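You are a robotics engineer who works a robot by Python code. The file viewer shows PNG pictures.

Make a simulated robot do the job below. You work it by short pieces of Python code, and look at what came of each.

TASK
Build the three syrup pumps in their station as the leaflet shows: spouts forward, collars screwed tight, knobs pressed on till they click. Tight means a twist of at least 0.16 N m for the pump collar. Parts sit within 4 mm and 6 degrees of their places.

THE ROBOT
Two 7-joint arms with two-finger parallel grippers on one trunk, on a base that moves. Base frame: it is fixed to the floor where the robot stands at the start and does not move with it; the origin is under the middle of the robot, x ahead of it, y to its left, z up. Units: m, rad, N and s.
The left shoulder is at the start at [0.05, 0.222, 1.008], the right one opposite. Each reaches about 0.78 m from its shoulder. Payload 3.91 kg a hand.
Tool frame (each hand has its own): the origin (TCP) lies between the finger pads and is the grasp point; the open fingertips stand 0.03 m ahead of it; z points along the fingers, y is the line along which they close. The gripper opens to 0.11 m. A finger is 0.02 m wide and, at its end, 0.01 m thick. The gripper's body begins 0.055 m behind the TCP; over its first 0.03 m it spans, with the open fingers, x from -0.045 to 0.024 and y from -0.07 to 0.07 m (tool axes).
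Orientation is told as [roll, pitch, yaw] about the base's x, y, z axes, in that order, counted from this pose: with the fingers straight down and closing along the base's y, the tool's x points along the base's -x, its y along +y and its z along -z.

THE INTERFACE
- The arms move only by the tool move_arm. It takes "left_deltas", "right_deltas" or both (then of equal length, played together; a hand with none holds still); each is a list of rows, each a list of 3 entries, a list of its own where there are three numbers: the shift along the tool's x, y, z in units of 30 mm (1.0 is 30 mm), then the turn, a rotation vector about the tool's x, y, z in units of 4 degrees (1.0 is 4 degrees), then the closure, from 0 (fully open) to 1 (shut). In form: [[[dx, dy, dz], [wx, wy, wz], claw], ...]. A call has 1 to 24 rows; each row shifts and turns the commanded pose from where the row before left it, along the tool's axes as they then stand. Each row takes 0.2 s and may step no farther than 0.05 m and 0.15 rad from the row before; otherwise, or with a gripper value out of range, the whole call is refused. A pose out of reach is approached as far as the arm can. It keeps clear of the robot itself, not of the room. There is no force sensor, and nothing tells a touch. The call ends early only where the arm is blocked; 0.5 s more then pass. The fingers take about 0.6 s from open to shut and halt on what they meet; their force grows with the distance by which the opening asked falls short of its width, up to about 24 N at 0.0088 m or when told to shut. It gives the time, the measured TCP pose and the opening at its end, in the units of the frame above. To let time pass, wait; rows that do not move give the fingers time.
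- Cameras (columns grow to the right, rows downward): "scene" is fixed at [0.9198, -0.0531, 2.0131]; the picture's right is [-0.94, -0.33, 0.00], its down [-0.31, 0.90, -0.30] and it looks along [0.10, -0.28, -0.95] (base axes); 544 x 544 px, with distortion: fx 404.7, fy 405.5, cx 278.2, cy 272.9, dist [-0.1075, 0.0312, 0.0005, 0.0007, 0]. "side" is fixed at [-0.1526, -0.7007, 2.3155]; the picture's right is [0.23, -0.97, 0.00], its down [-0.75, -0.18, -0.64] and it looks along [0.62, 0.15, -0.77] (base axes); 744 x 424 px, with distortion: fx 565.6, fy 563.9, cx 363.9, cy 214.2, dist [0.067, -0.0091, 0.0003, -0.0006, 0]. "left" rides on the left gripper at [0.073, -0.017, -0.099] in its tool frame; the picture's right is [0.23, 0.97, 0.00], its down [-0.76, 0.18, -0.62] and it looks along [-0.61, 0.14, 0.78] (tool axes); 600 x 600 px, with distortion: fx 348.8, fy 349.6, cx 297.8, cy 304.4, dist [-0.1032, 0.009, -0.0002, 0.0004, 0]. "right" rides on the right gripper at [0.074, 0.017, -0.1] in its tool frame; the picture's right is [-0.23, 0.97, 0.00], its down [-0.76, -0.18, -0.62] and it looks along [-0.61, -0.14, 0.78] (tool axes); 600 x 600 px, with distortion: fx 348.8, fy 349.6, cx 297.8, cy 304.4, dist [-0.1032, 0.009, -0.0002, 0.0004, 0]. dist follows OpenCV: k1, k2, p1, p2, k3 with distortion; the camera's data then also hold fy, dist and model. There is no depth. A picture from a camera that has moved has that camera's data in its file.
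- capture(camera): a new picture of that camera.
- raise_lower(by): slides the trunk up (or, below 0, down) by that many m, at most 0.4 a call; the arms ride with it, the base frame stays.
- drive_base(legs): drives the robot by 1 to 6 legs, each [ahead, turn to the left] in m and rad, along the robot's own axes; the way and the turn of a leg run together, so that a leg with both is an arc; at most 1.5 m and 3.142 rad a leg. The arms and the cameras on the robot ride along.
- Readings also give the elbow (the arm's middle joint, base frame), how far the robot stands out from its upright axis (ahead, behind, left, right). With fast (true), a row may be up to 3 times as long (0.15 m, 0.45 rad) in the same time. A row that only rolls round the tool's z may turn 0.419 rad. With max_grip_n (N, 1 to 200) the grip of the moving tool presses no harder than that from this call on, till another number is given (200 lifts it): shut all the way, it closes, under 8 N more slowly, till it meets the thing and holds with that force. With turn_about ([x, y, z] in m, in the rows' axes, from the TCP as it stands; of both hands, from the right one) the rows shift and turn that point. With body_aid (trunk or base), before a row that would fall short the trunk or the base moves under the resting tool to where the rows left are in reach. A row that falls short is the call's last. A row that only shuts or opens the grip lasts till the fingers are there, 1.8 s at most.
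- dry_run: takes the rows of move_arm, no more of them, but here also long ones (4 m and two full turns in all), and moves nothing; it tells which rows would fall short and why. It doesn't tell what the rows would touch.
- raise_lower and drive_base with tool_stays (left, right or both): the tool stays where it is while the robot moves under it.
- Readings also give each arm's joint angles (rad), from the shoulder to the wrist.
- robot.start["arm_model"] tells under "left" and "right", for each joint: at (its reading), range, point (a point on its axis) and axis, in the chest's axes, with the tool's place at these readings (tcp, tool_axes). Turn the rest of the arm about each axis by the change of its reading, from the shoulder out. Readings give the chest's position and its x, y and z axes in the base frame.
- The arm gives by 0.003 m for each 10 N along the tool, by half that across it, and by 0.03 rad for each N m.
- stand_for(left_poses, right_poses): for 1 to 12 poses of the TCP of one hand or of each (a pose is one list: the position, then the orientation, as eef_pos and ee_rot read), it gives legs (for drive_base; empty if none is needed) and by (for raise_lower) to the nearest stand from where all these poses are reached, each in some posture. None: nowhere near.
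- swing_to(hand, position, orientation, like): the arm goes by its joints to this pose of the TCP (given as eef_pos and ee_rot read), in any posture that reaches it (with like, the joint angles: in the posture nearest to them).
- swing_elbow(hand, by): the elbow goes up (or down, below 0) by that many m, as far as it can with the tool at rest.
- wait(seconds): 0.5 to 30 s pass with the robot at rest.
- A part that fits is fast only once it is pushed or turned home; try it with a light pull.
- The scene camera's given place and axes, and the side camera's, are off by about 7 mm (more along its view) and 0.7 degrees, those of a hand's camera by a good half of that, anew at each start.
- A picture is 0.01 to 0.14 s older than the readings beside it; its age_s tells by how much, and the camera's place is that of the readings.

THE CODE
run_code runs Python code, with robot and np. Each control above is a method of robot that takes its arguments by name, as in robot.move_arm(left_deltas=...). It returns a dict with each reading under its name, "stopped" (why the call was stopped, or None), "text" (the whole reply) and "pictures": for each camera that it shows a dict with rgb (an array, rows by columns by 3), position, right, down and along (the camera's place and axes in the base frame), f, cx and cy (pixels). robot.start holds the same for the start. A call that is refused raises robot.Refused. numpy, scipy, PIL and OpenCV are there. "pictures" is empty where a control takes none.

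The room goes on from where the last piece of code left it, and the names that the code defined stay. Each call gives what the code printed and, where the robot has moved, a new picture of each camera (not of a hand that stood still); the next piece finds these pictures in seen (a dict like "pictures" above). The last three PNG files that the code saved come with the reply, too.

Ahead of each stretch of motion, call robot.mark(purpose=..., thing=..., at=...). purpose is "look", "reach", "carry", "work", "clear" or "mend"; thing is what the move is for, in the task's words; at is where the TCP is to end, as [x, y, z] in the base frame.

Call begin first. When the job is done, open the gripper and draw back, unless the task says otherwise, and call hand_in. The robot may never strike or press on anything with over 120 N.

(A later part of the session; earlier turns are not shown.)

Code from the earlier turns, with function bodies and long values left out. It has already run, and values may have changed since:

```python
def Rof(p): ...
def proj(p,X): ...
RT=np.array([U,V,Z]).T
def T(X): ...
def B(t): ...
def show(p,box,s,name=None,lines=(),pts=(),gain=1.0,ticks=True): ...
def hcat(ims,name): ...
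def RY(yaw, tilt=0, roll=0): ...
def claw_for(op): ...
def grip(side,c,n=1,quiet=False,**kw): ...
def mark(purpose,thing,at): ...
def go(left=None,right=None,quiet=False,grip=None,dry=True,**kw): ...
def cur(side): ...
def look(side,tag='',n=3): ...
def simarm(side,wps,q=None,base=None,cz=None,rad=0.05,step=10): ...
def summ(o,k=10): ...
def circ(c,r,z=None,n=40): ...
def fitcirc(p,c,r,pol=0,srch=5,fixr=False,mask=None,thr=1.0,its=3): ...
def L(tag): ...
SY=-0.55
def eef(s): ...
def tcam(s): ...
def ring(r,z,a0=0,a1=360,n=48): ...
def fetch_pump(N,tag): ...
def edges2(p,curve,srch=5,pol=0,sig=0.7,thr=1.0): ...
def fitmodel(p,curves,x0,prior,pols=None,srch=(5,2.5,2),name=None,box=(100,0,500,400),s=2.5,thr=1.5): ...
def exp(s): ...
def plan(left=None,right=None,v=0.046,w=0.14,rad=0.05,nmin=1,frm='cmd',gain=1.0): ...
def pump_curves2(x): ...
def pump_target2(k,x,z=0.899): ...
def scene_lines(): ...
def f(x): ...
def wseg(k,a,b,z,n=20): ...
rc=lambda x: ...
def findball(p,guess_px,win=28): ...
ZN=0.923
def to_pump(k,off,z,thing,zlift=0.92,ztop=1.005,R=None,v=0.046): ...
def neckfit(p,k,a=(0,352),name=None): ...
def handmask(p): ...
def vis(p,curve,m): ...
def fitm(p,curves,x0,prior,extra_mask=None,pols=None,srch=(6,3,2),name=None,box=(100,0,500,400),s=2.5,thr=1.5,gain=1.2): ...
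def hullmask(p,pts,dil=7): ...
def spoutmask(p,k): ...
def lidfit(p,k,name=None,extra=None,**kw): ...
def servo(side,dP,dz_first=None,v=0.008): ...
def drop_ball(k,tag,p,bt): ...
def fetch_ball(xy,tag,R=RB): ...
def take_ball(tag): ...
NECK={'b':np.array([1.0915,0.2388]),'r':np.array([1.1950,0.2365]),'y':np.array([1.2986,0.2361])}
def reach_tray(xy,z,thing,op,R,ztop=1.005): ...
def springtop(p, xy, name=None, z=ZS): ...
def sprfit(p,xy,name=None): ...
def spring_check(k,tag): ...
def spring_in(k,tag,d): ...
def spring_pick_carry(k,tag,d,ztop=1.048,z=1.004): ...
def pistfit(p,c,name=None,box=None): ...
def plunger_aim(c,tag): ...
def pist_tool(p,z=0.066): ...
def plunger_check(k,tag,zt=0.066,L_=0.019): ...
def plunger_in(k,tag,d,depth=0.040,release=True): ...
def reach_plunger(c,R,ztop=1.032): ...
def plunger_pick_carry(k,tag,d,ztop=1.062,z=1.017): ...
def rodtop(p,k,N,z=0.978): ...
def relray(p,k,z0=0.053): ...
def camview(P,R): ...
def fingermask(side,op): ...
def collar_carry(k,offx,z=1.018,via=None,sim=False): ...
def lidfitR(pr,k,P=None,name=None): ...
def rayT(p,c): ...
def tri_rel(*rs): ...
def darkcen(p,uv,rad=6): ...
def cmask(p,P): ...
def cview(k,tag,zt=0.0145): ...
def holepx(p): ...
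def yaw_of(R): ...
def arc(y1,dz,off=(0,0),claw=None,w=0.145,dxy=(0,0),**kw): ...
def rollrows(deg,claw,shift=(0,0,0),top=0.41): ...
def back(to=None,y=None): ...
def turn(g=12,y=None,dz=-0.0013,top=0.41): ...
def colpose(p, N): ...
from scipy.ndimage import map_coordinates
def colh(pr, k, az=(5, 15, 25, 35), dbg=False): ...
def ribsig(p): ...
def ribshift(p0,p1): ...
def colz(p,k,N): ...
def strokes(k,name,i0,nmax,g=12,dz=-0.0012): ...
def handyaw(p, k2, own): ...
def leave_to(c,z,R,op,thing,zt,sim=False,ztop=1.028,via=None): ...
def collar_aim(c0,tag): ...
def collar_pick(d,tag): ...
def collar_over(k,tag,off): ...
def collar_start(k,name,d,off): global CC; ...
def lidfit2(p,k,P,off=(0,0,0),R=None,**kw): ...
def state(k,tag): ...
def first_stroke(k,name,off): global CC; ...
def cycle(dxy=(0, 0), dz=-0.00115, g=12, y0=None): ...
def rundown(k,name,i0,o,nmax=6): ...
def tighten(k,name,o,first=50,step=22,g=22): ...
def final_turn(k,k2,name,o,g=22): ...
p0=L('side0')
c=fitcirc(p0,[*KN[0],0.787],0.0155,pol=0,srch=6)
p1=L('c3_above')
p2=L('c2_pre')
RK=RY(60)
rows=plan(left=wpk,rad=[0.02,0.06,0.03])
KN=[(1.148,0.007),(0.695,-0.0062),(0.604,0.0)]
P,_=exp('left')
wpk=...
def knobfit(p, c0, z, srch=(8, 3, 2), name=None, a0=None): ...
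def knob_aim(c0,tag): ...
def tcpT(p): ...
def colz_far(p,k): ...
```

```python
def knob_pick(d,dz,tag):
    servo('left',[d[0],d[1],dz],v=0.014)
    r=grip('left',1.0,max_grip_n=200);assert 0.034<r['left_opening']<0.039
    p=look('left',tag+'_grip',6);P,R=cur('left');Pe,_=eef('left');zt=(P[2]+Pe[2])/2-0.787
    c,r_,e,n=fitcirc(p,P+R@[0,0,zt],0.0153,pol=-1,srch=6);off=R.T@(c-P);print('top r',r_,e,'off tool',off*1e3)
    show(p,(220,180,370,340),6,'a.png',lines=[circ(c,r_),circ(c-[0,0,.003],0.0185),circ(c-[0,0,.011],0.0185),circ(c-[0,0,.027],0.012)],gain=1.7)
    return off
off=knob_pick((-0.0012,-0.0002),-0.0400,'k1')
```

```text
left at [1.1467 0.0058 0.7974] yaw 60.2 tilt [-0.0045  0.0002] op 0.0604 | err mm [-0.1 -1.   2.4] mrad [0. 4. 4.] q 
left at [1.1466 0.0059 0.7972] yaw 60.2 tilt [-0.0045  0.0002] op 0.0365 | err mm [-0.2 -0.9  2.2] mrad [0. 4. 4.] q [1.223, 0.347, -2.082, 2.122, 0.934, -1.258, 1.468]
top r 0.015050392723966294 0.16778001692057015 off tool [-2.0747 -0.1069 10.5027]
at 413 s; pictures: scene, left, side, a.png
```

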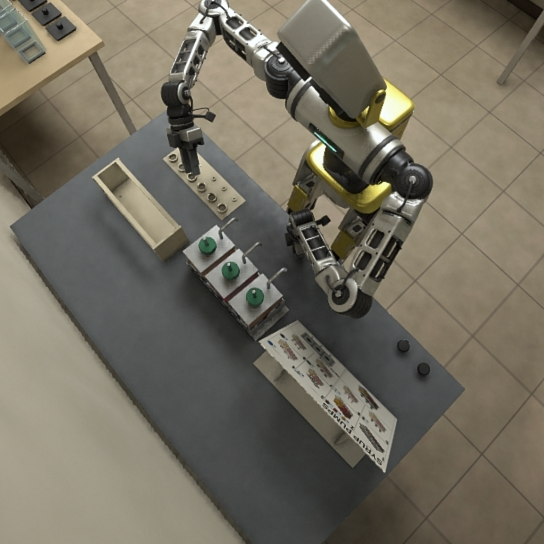

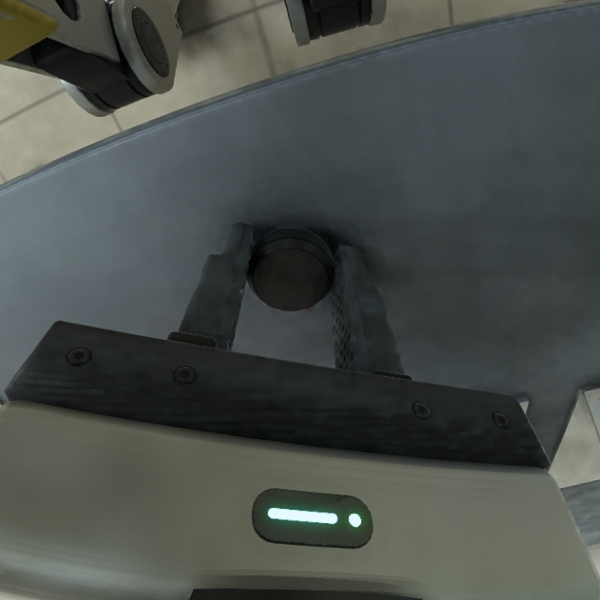

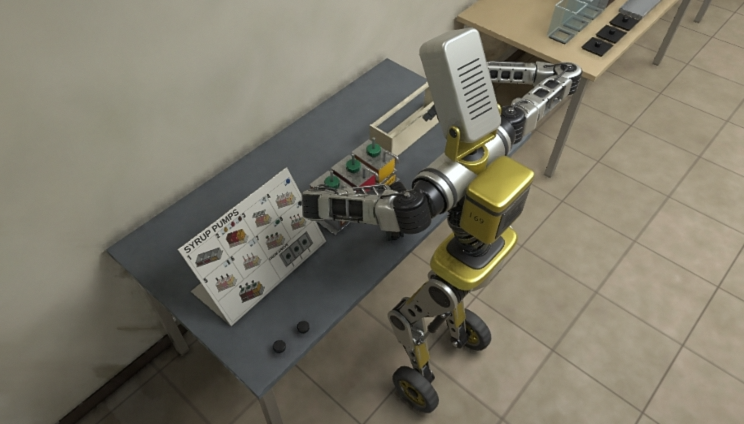

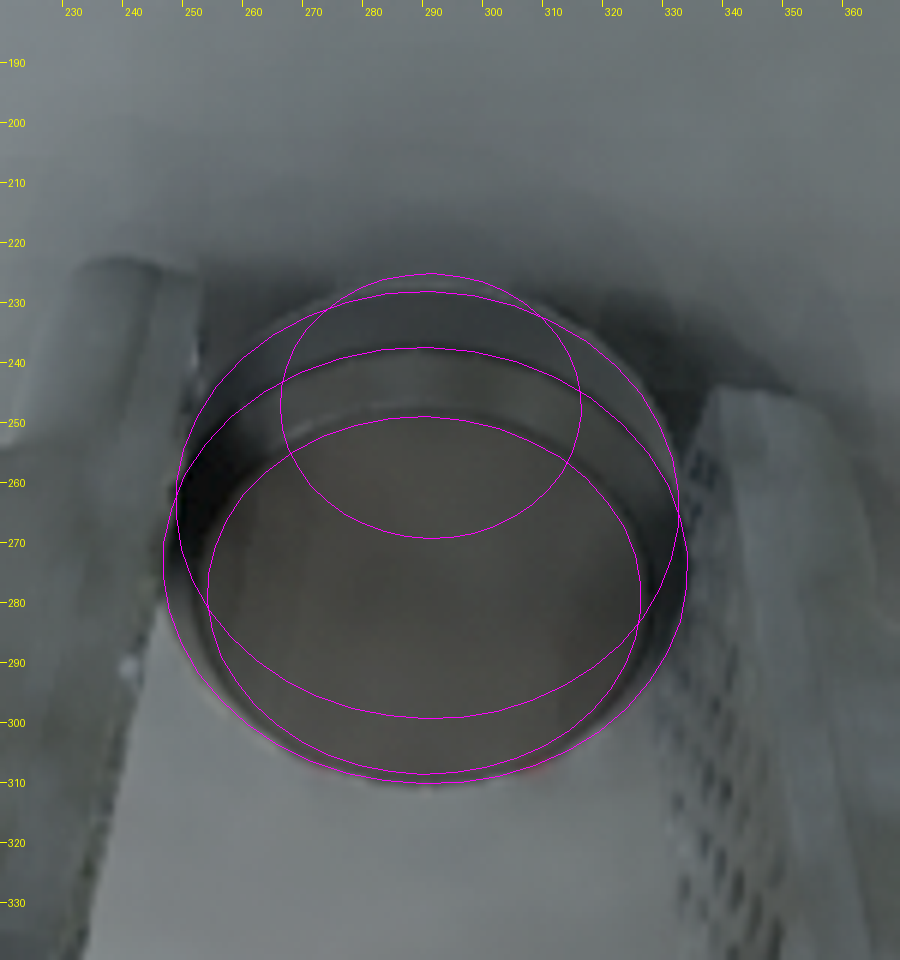

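```python
NECK['y']=(1.3005,0.2372)
def knob_carry(k,off,via,z=1.043):
    P,_=exp('left');R=RY(90);Pt=np.array([*NECK[k],z]);Pt[:2]-=(R@[off[0],off[1],0])[:2]
    wp=[([P[0],P[1]+0.004,0.87],None)]+via+[([Pt[0],Pt[1],z+0.008],R),(Pt,R)]
    mark('carry','knob',[Pt[0],Pt[1],1.012]);go(left=wp,rad=[0.03]+[0.06]*(len(wp)-3)+[0.008])
def kmask(p,P,k):
    c=np.array([*NECK[k],0])
    return hullmask(p,np.vstack([circ(P,0.021,P[2]-0.008),circ(P,0.021,P[2]-0.04)]))|hullmask(p,np.vstack([circ(c,0.027,0.905),circ(c,0.027,0.932)]))|hullmask(p,np.vstack([circ(c,0.007,0.92),circ(c,0.007,0.98)]))
def knob_over(k,tag,off,rod=None):
    p=look('left',tag,6);pr=look('right',tag+'_R',6);P,R=cur('left')
    N,yw,er=lidfit(p,k,extra=kmask(p,P,k),name='b.png',srch=(8,3,2))
    c,r_,e,n=fitcirc(p,P+R@off,0.0153,pol=-1,srch=2);print('N',N,yw,er,'knob top-N',((c-N)*1e3).round(1),r_,e,'in tool',(R.T@(c-P)*1e3).round(2))
    ls=[circ(c,r_),circ(c-[0,0,.011],0.0185),circ(N+[0,0,0.0524],0.005)]
    a=show(p,(230,150,360,330),5.5,lines=ls,gain=1.4)
    u=proj(pr,B([*NECK[k],0.985]))[0].round().astype(int);b=show(pr,(u[0]-55,u[1]-55,min(u[0]+55,600),u[1]+55),9,gain=1.4);hcat([a,b],'a.png')
    return p,pr,N,c
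knob_carry('y',off,[([1.165,0.055,1.03],RY(80))])
p,pr,N,c=knob_over('y','k1_above',off)
```

```text
left at [1.2991 0.2342 1.0477] yaw 90.4 tilt [ 0.001 -0.002] op 0.0365 | err mm [-1.3 -0.9  4.7] mrad [-2. -1.  8.] q [1.684, -0.117, -1.581, 1.105, 1.686, -1.6, 1.25]
N [1.3005 0.2336 0.9221] -1.7 0.19 knob top-N [ -0.5   4.2 115.2] 0.01511164329023325 0.15671878043805632 in tool [-2.31 -0.07 10.5 ]
at 416 s; pictures: scene, left, side, b.png, a.png
```

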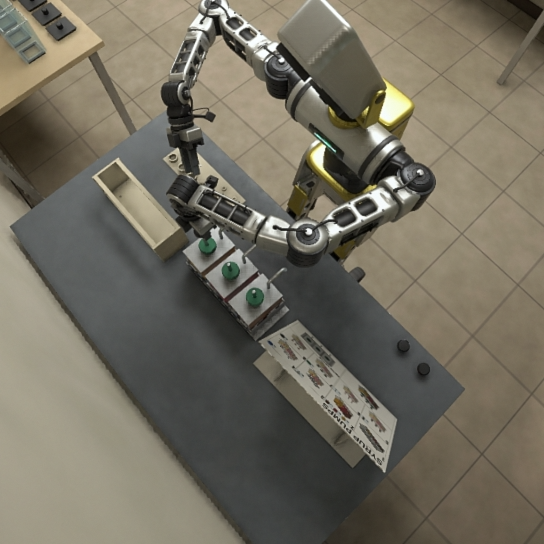

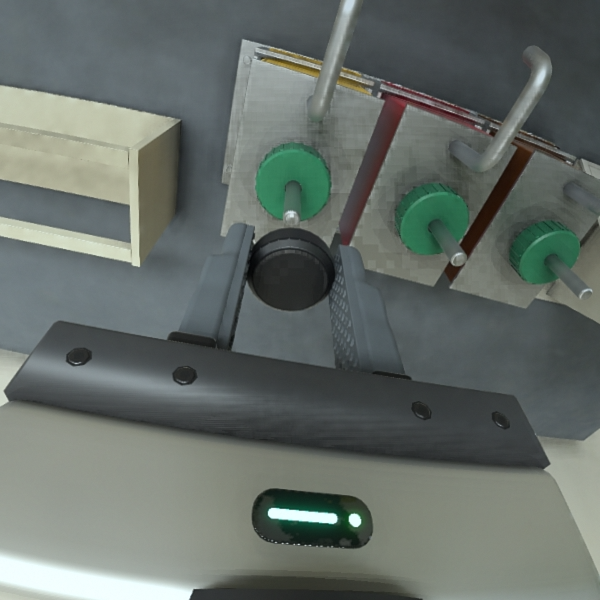

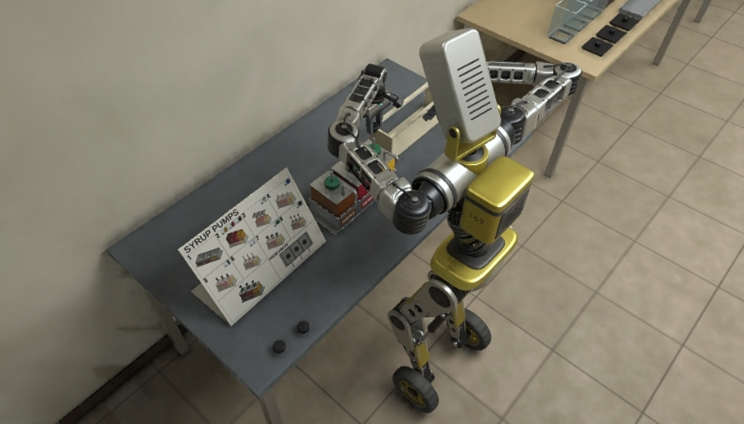

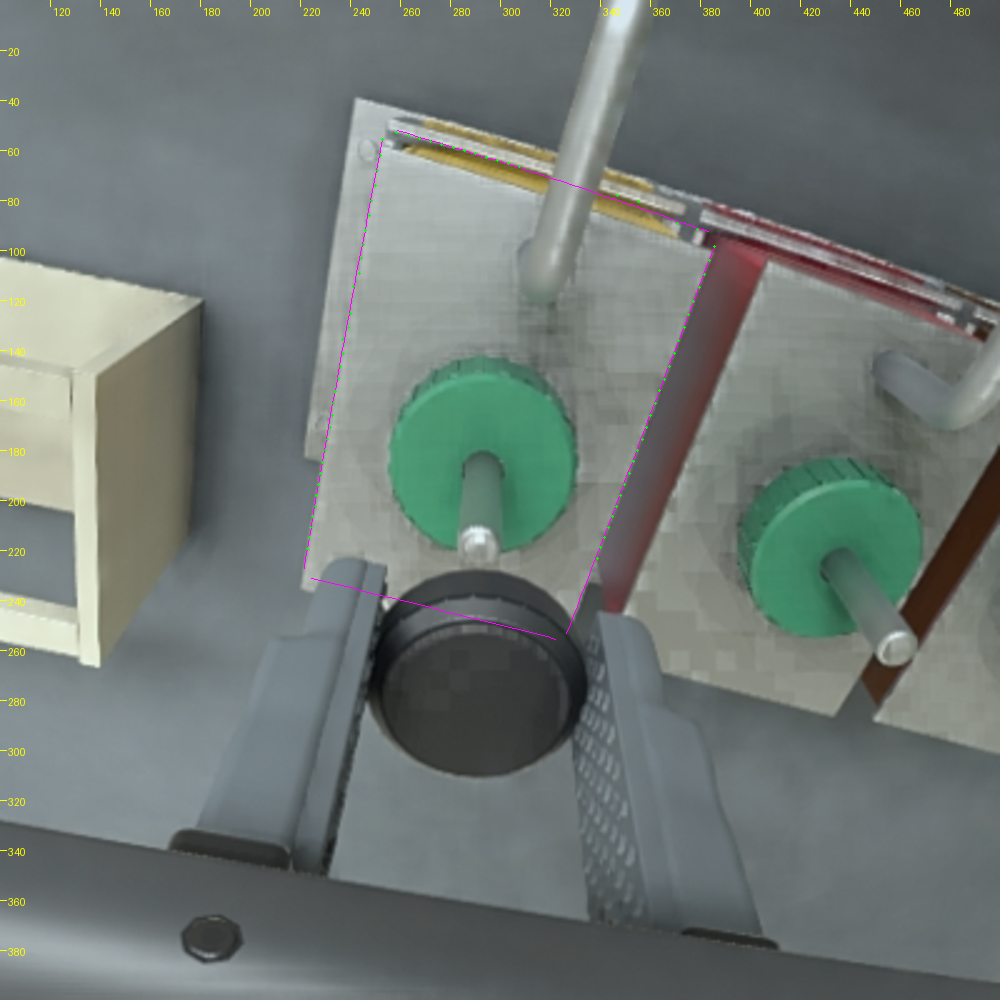

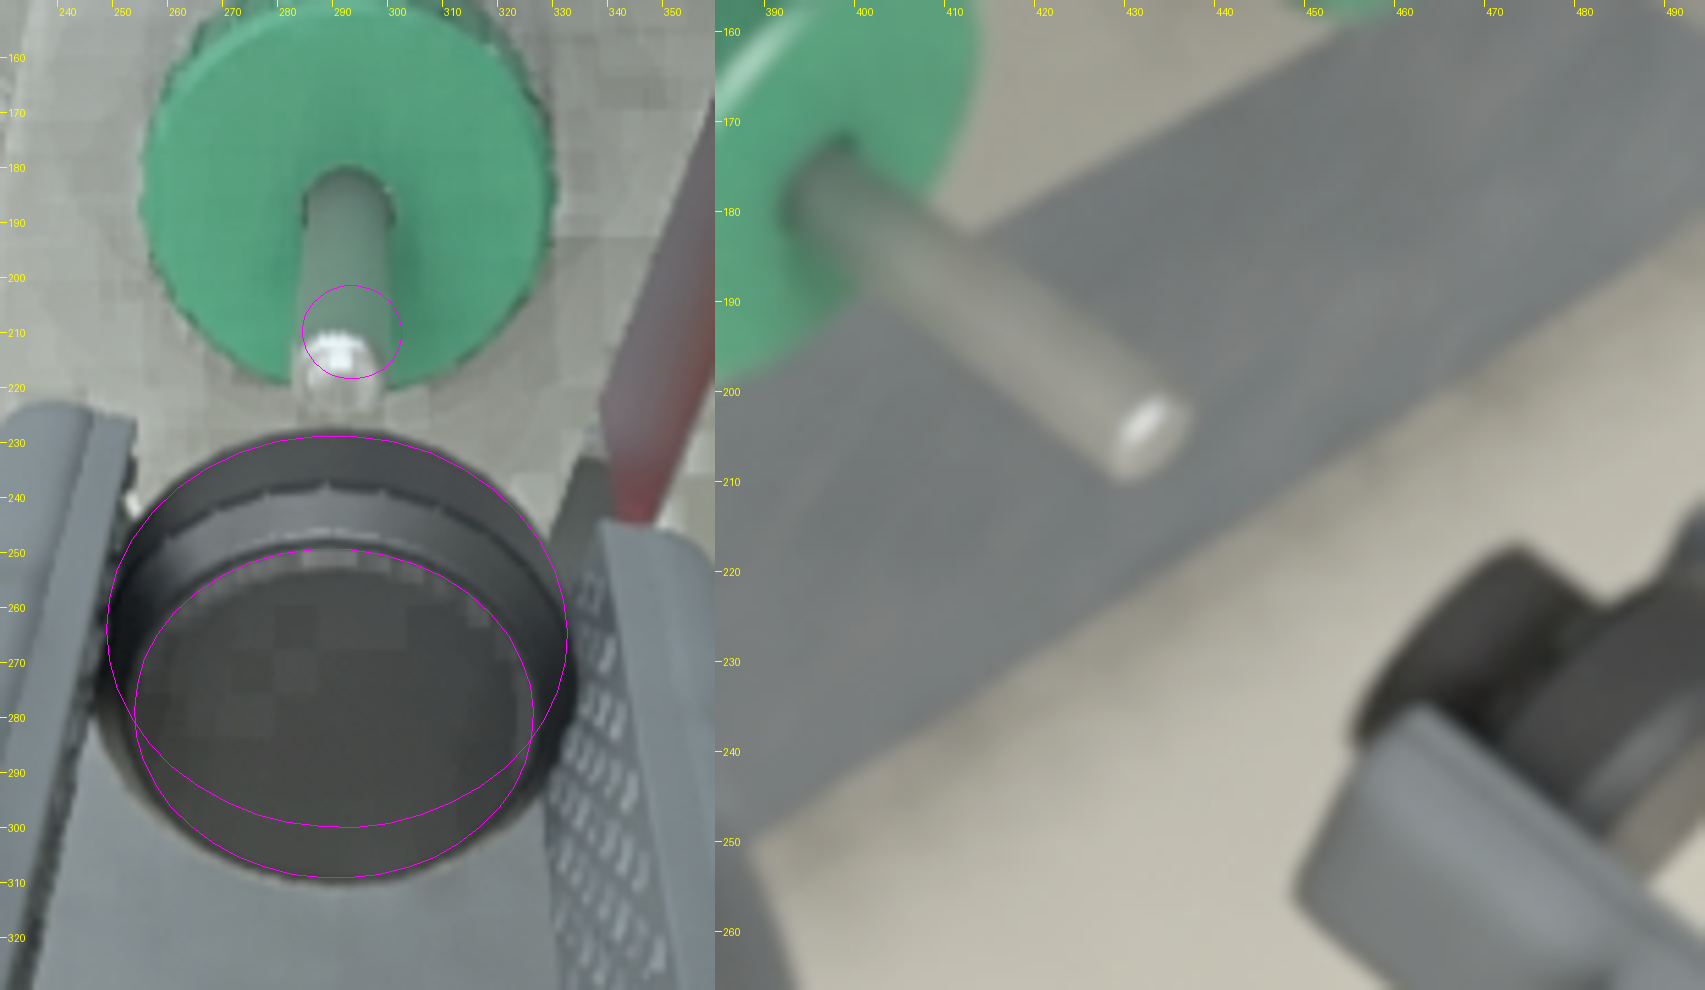

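```python
def greenpic(p):
    g=dict(p);a=p['rgb'].astype(float);gg=np.clip((a[...,1]-(a[...,0]+a[...,2])/2)*5,0,255);g['rgb']=np.repeat(gg[...,None],3,2).astype(np.uint8);return g
def neck_by_collar(p,k,P,name=None):
    o=T(np.array(p['position']));c0=np.array([*NECK[k],ZN]);a0=np.degrees(np.arctan2(o[1]-c0[1],o[0]-c0[0]))
    cv=lambda x:[B(ring(0.0246,0,a0-60,a0+60,24)+c0+[x[0],x[1],-0.0125]),B(ring(0.0245,0,a0+95,a0+150,12)+c0+[x[0],x[1],0.0062]),B(ring(0.0245,0,a0-150,a0-95,12)+c0+[x[0],x[1],0.0062])]
    km=hullmask(p,np.vstack([circ(P,0.021,P[2]-0.008),circ(P,0.021,P[2]-0.024)]))
    x,e=fitm(greenpic(p),cv,[0,0],[.004,.004],extra_mask=km,srch=(8,3,2),thr=8)
    old=NECK[k];NECK[k]=(c0[0]+x[0],c0[1]+x[1]);global SY
    sy=SY;SY=sy-1.3
    try: N,yw,er=lidfit(p,k,extra=kmask(p,P,k),name=name,srch=(2.5,2,2))
    finally: NECK[k]=old;SY=sy
    return N,round(yw-1.3,2),er,c0[:2]+x
def knob_over(k,tag,off,new=True):
    if new: p=look('left',tag,6);pr=look('right',tag+'_R',6)
    else: p=L(tag);pr=L(tag+'_R')
    P,R=tcpT(p);N,yw,er,cxy=neck_by_collar(p,k,P,name='b.png')
    c,r_,e,n=fitcirc(p,P+R@off,0.0153,pol=-1,srch=2);print('N',N,yw,er,'by collar',cxy,'knob top-N',((c-N)*1e3).round(1),'in tool',(R.T@(c-P)*1e3).round(2))
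    ls=[circ(c,r_),circ(N+[0,0,0.0062],0.0245),circ(N+[0,0,0.0524],0.005)]
    a=show(p,(240,160,345,290),7.6,lines=ls,gain=1.2)
    u=proj(pr,B([*NECK[k],0.985]))[0].round().astype(int);b=show(pr,(u[0]-55,u[1]-55,min(u[0]+55,600),u[1]+55),9,gain=1.4);hcat([a,b],'a.png')
    return p,pr,N,c
p,pr,N,c=knob_over('y','k1_above',off,new=False)
```

```text
N [1.3006 0.2379 0.9221] -1.72 0.16 by collar [1.3009 0.2372] knob top-N [ -0.6  -0.1 115.3] in tool [-2.31 -0.07 10.5 ]
at 416 s; pictures: b.png, a.png
```

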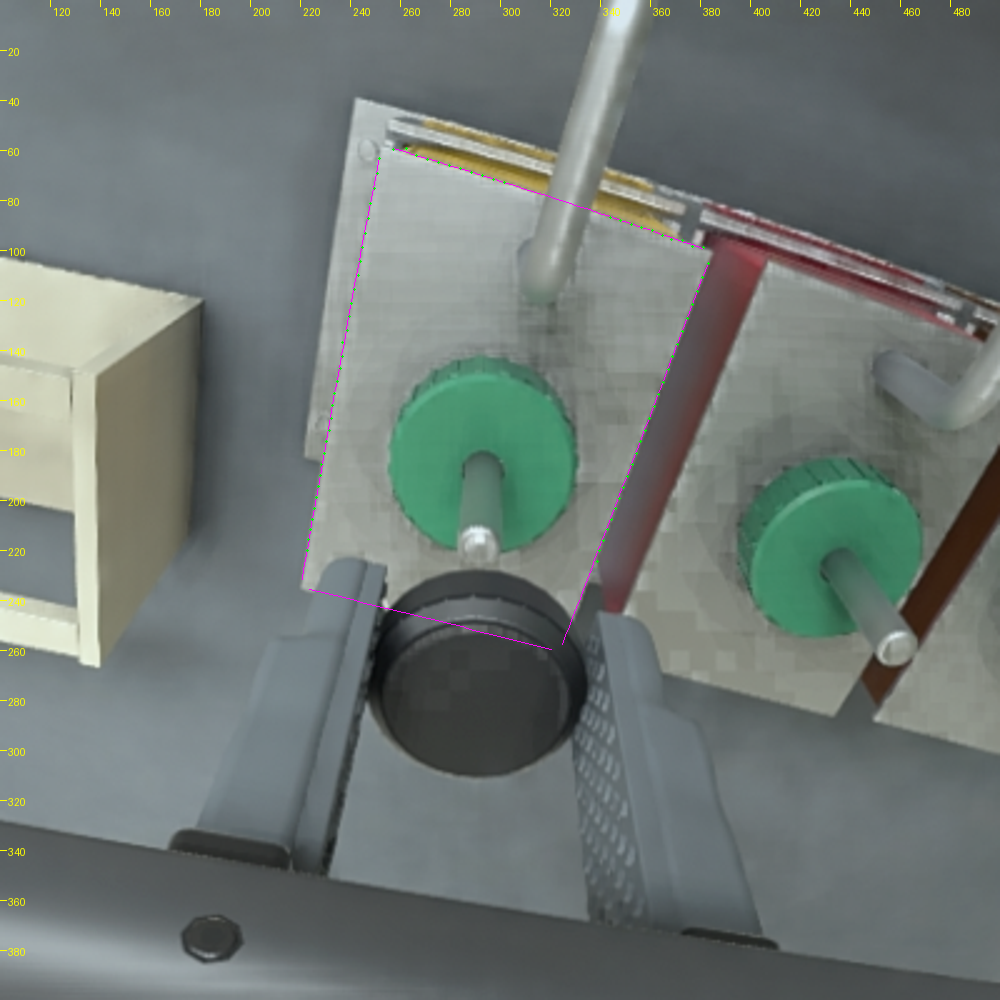

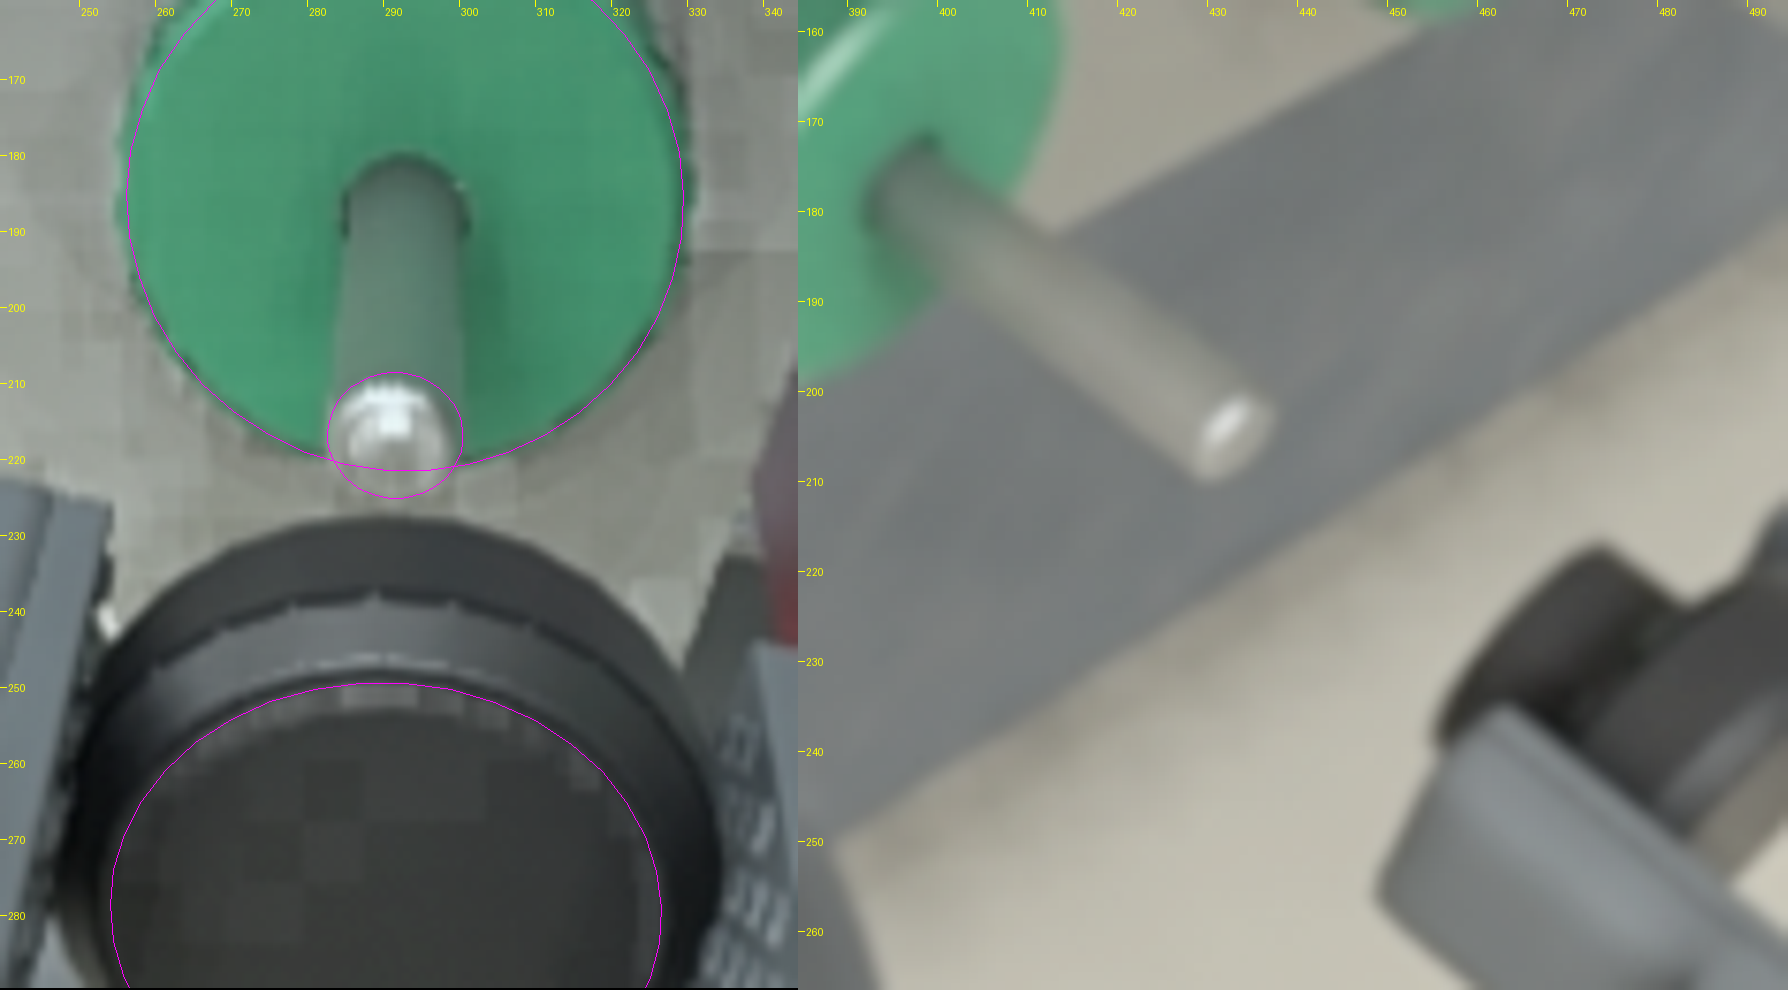

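```python
servo('left',[0.0004,0.0002,-0.031],v=0.013)
p,pr,N,c=knob_over('y','k1_near',off)
def sideline(pr,k,N,c,name):
    # overlay in the resting right camera, shifted so that its own picture of the collar matches
    u=proj(pr,B([*NECK[k],0.965]))[0].round().astype(int)
    return show(pr,(u[0]-50,u[1]-45,min(u[0]+60,600),u[1]+55),10,name,gain=1.5)
sideline(pr,'y',N,c,'c.png')
```

```text
left at [1.3    0.235  1.0147] yaw 90.4 tilt [ 0.001 -0.002] op 0.0365 | err mm [-0.8 -0.3  2.7] mrad [-2. -1.  8.] q 
N [1.2997 0.2384 0.9224] -1.74 0.19 by collar [1.3001 0.2376] knob top-N [-0.1  0.4 82.7] in tool [-2.31 -0.14 10.5 ]
at 417 s; pictures: scene, left, side, b.png, a.png, c.png
```

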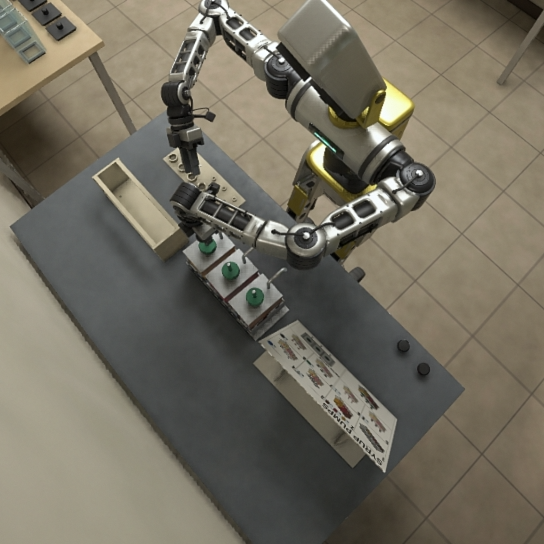

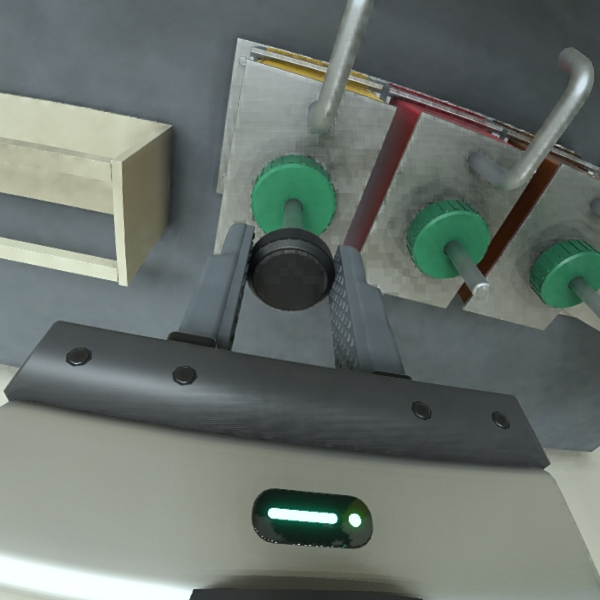

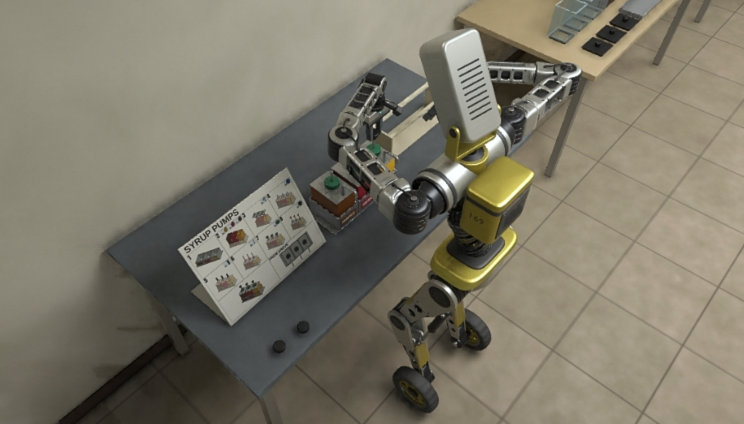

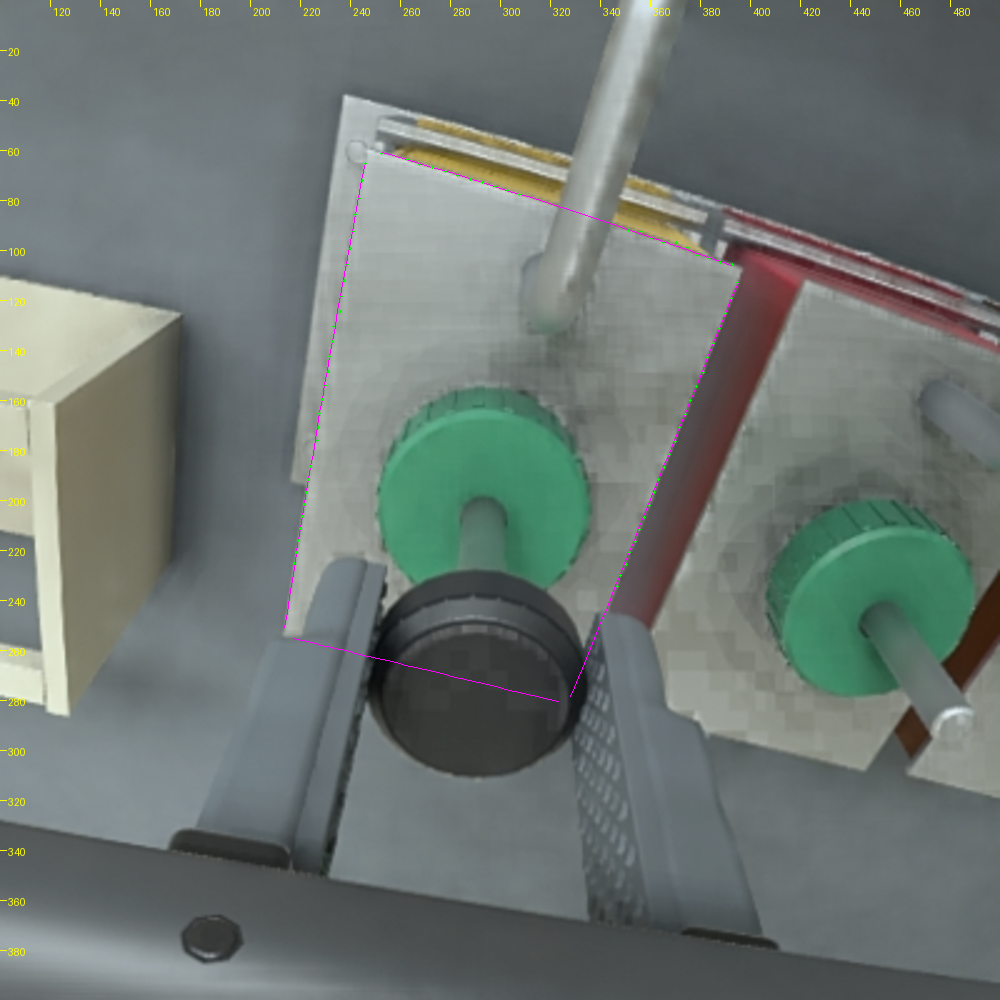

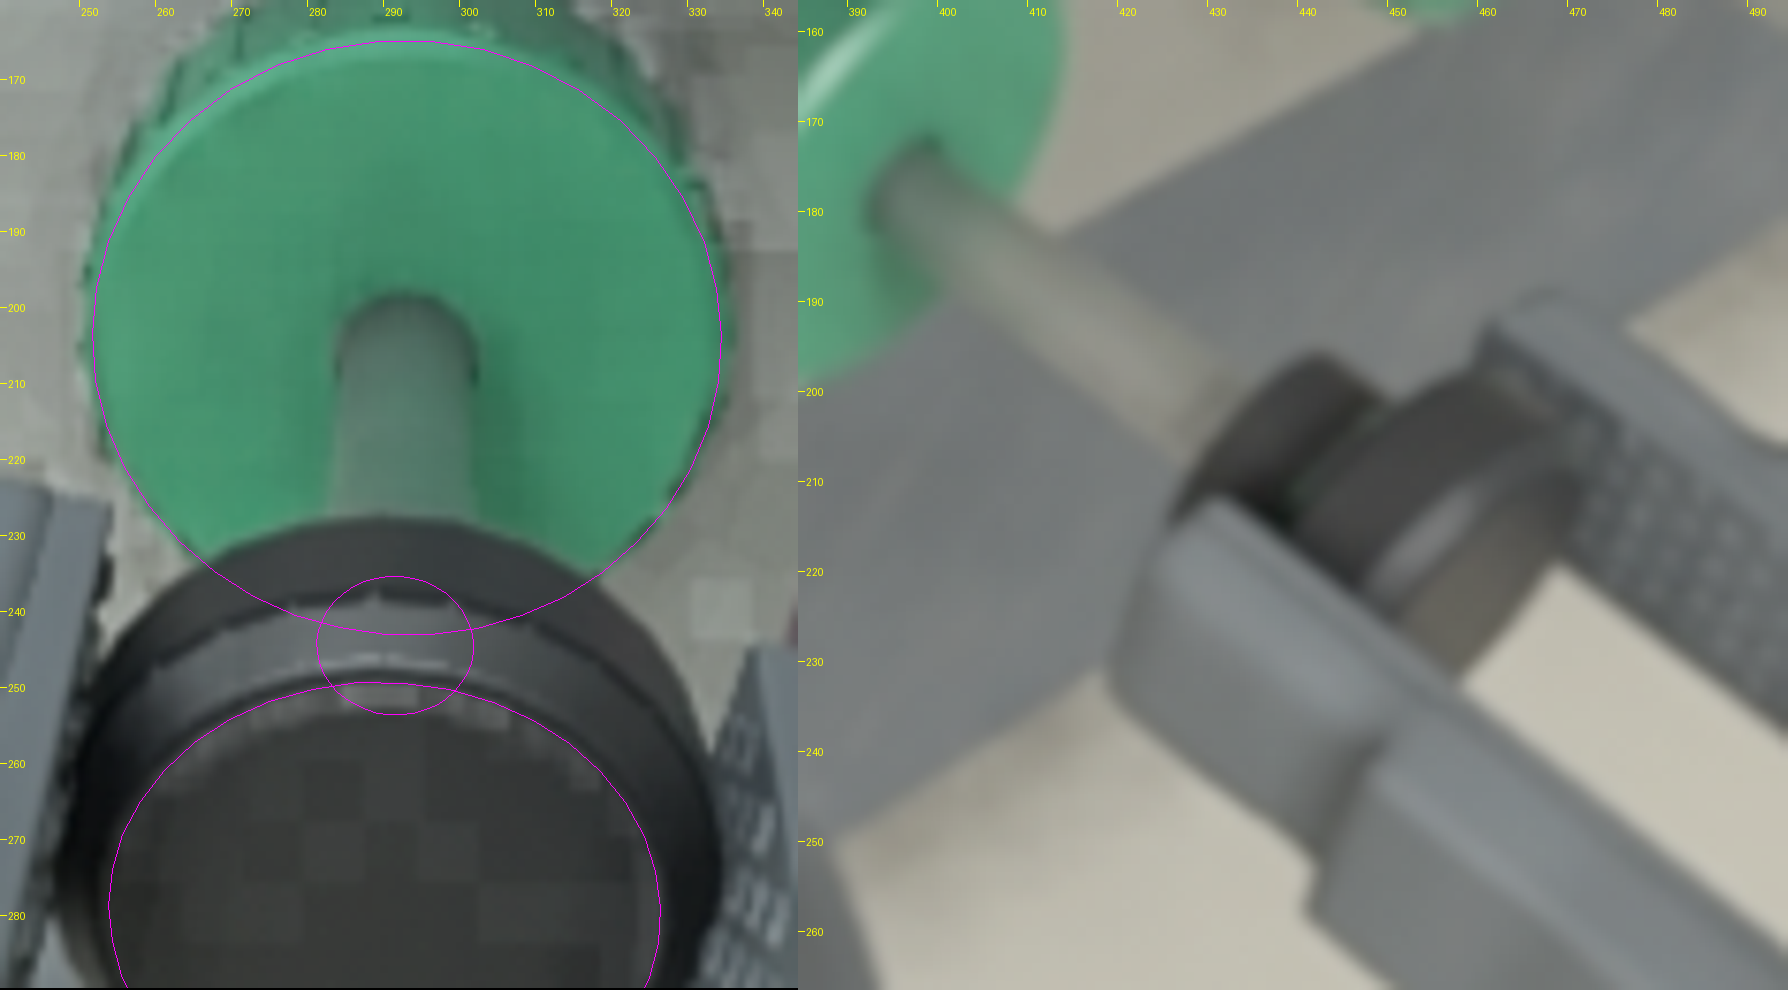

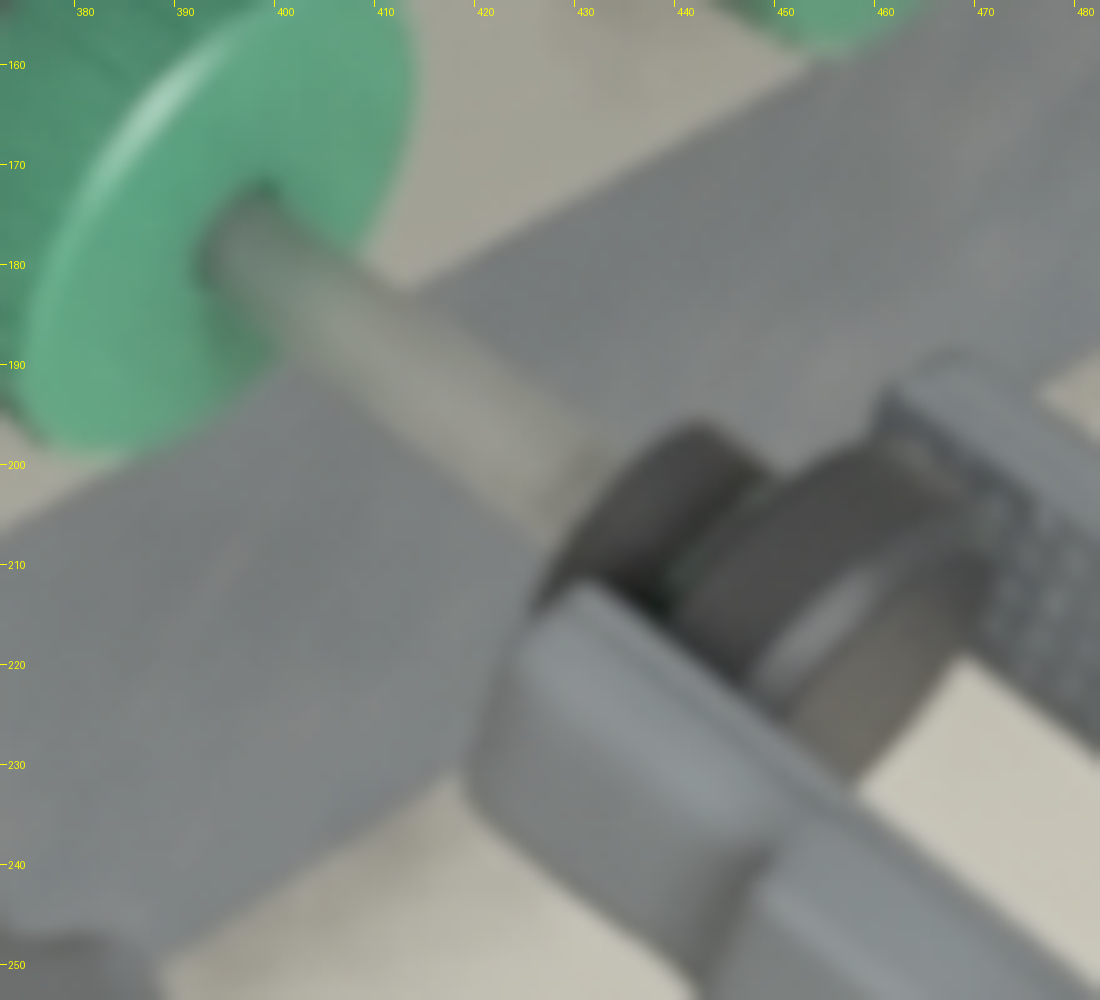

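```python
def kstate(k,tag,off,ref):
    p=look('left',tag,4);pr=look('right',tag+'_R',4);P,R=tcpT(p);N,yw,er,cxy=neck_by_collar(p,k,P)
    c,r_,e,n=fitcirc(p,P+R@off,0.0153,pol=-1,srch=3)
    tz=(P-N)[2];give=(tz-ref[0])-(exp('left')[0][2]-ref[1])
    print(f'== {tag}: TCP-N',((P-N)*1e3).round(1),f'knob top {(c-N)[2]*1e3:.1f} give {give*1e3:.1f} mm; knob in tool',(R.T@(c-P)*1e3).round(2),'r %.2f'%(r_*1e3),yw,er)
    a=show(p,(220,160,365,320),6,gain=1.3,lines=[circ(c,r_)])
    u=proj(pr,B([*NECK[k],0.96]))[0].round().astype(int);b=show(pr,(u[0]-50,u[1]-50,min(u[0]+55,600),u[1]+55),9,gain=1.5);hcat([a,b],'a.png')
    return tz,give
P,R=tcpT(p);ref=((P-N)[2],exp('left')[0][2]);print(ref)
mark('work','knob',[1.3005,0.2352,0.968])
servo('left',[0,-0.0001,-0.026],v=0.007)
tz,gv=kstate('y','k1_p1',off,ref)
```

```text
(np.float64(0.0931817901207761), np.float64(1.0119999999999978))
left at [1.3002 0.2358 1.0032] yaw 90.3 tilt [0.005 0.005] op 0.0366 | err mm [-0.6  0.6 17.2] mrad [ 5. -5.  6.] q 
== k1_p1: TCP-N [-0.1 -2.2 79.2] knob top 68.7 give 12.0 mm; knob in tool [-1.07 -0.37 10.5 ] r 15.60 -1.6 0.13
at 419 s; pictures: scene, left, side, a.png
```

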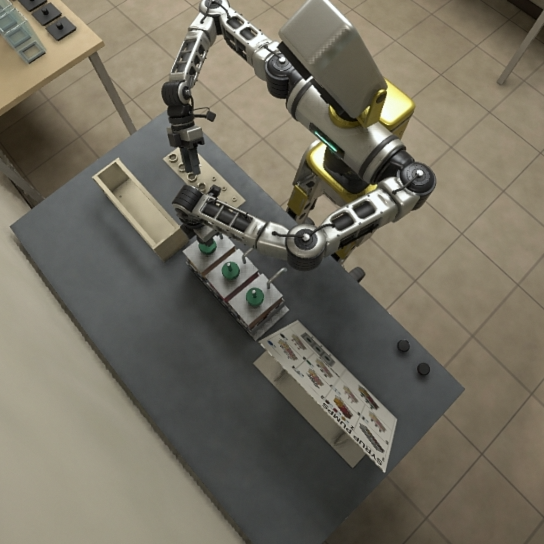

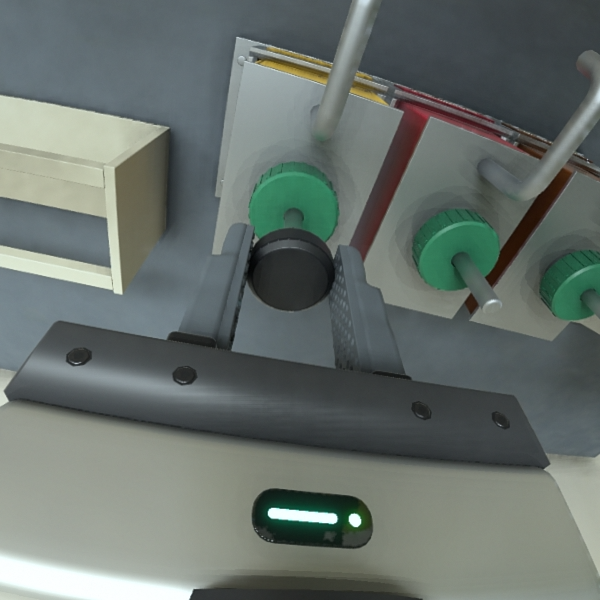

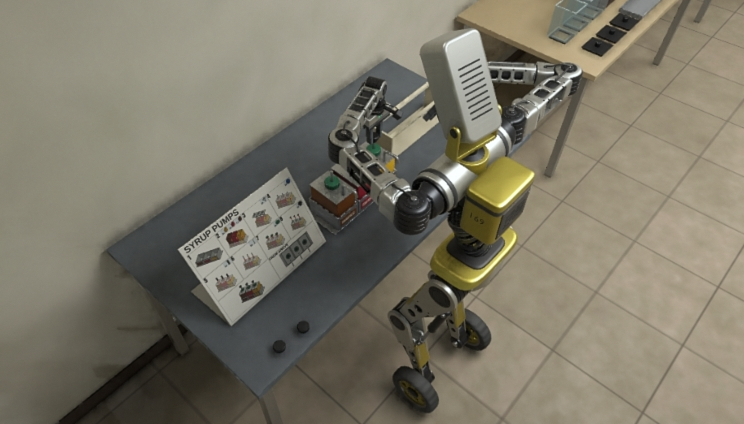

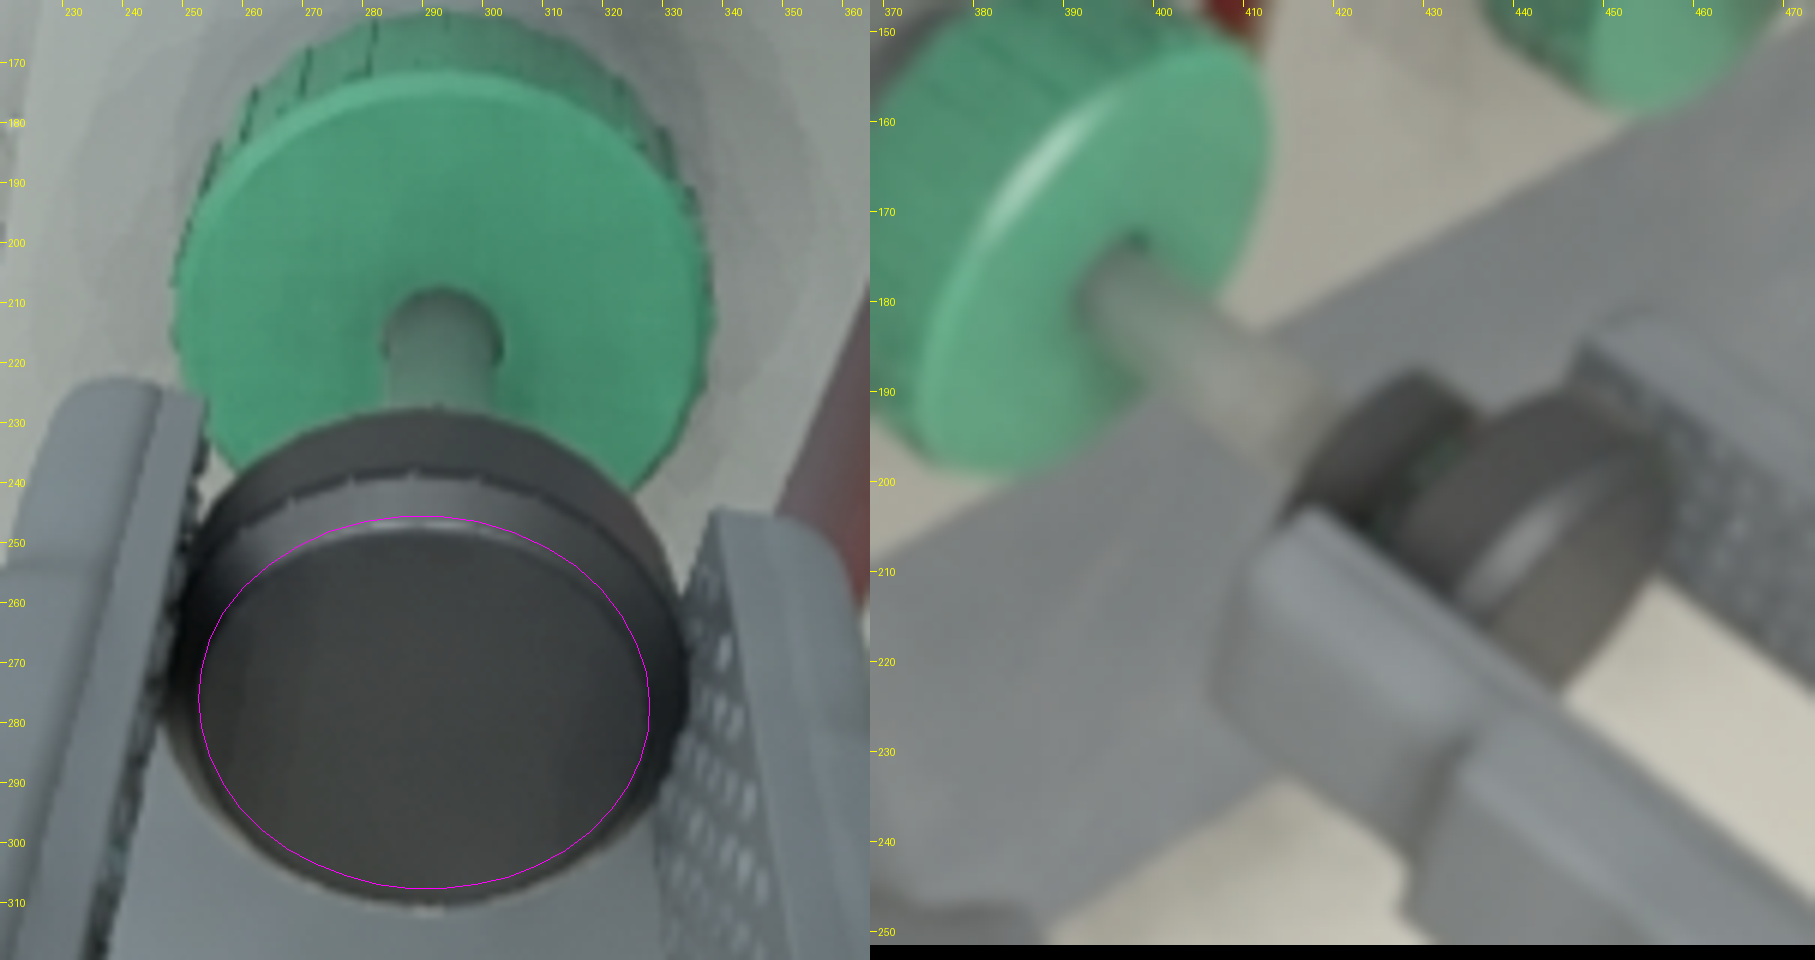

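```python
mark('work','knob',[1.3005,0.2352,1.005])
servo('left',[0,0,0.016],v=0.007)
tz,gv=kstate('y','k1_pull',off,ref)
for t in ('k1_near','k1_p1','k1_pull'):
    q=L(t);P,R=tcpT(q);Ny=neck_by_collar(q,'y',P)[0];Nr=neck_by_collar(q,'r',P)[0];print(t,'y-r',((Ny-Nr)*1e3).round(1),'TCP-Nr',((P-Nr)*1e3).round(1))
```

```text
left at [1.3    0.2358 1.0057] yaw 90.3 tilt [ 0.003 -0.008] op 0.0365 | err mm [-0.8  0.6  3.7] mrad [-8. -3.  6.] q 
== k1_pull: TCP-N [-0.4 -1.9 83.7] knob top 73.2 give 0.5 mm; knob in tool [-2.88 -0.16 10.5 ] r 15.42 -1.57 0.15
k1_near y-r [104.6  -1.2  -1.5] TCP-Nr [104.4  -3.1  91.6]
k1_p1 y-r [104.3  -1.1  -1.6] TCP-Nr [104.2  -3.3  77.6]
k1_pull y-r [104.4  -0.8  -1.4] TCP-Nr [104.   -2.7  82.3]
at 420 s; pictures: scene, left, side, a.png
```

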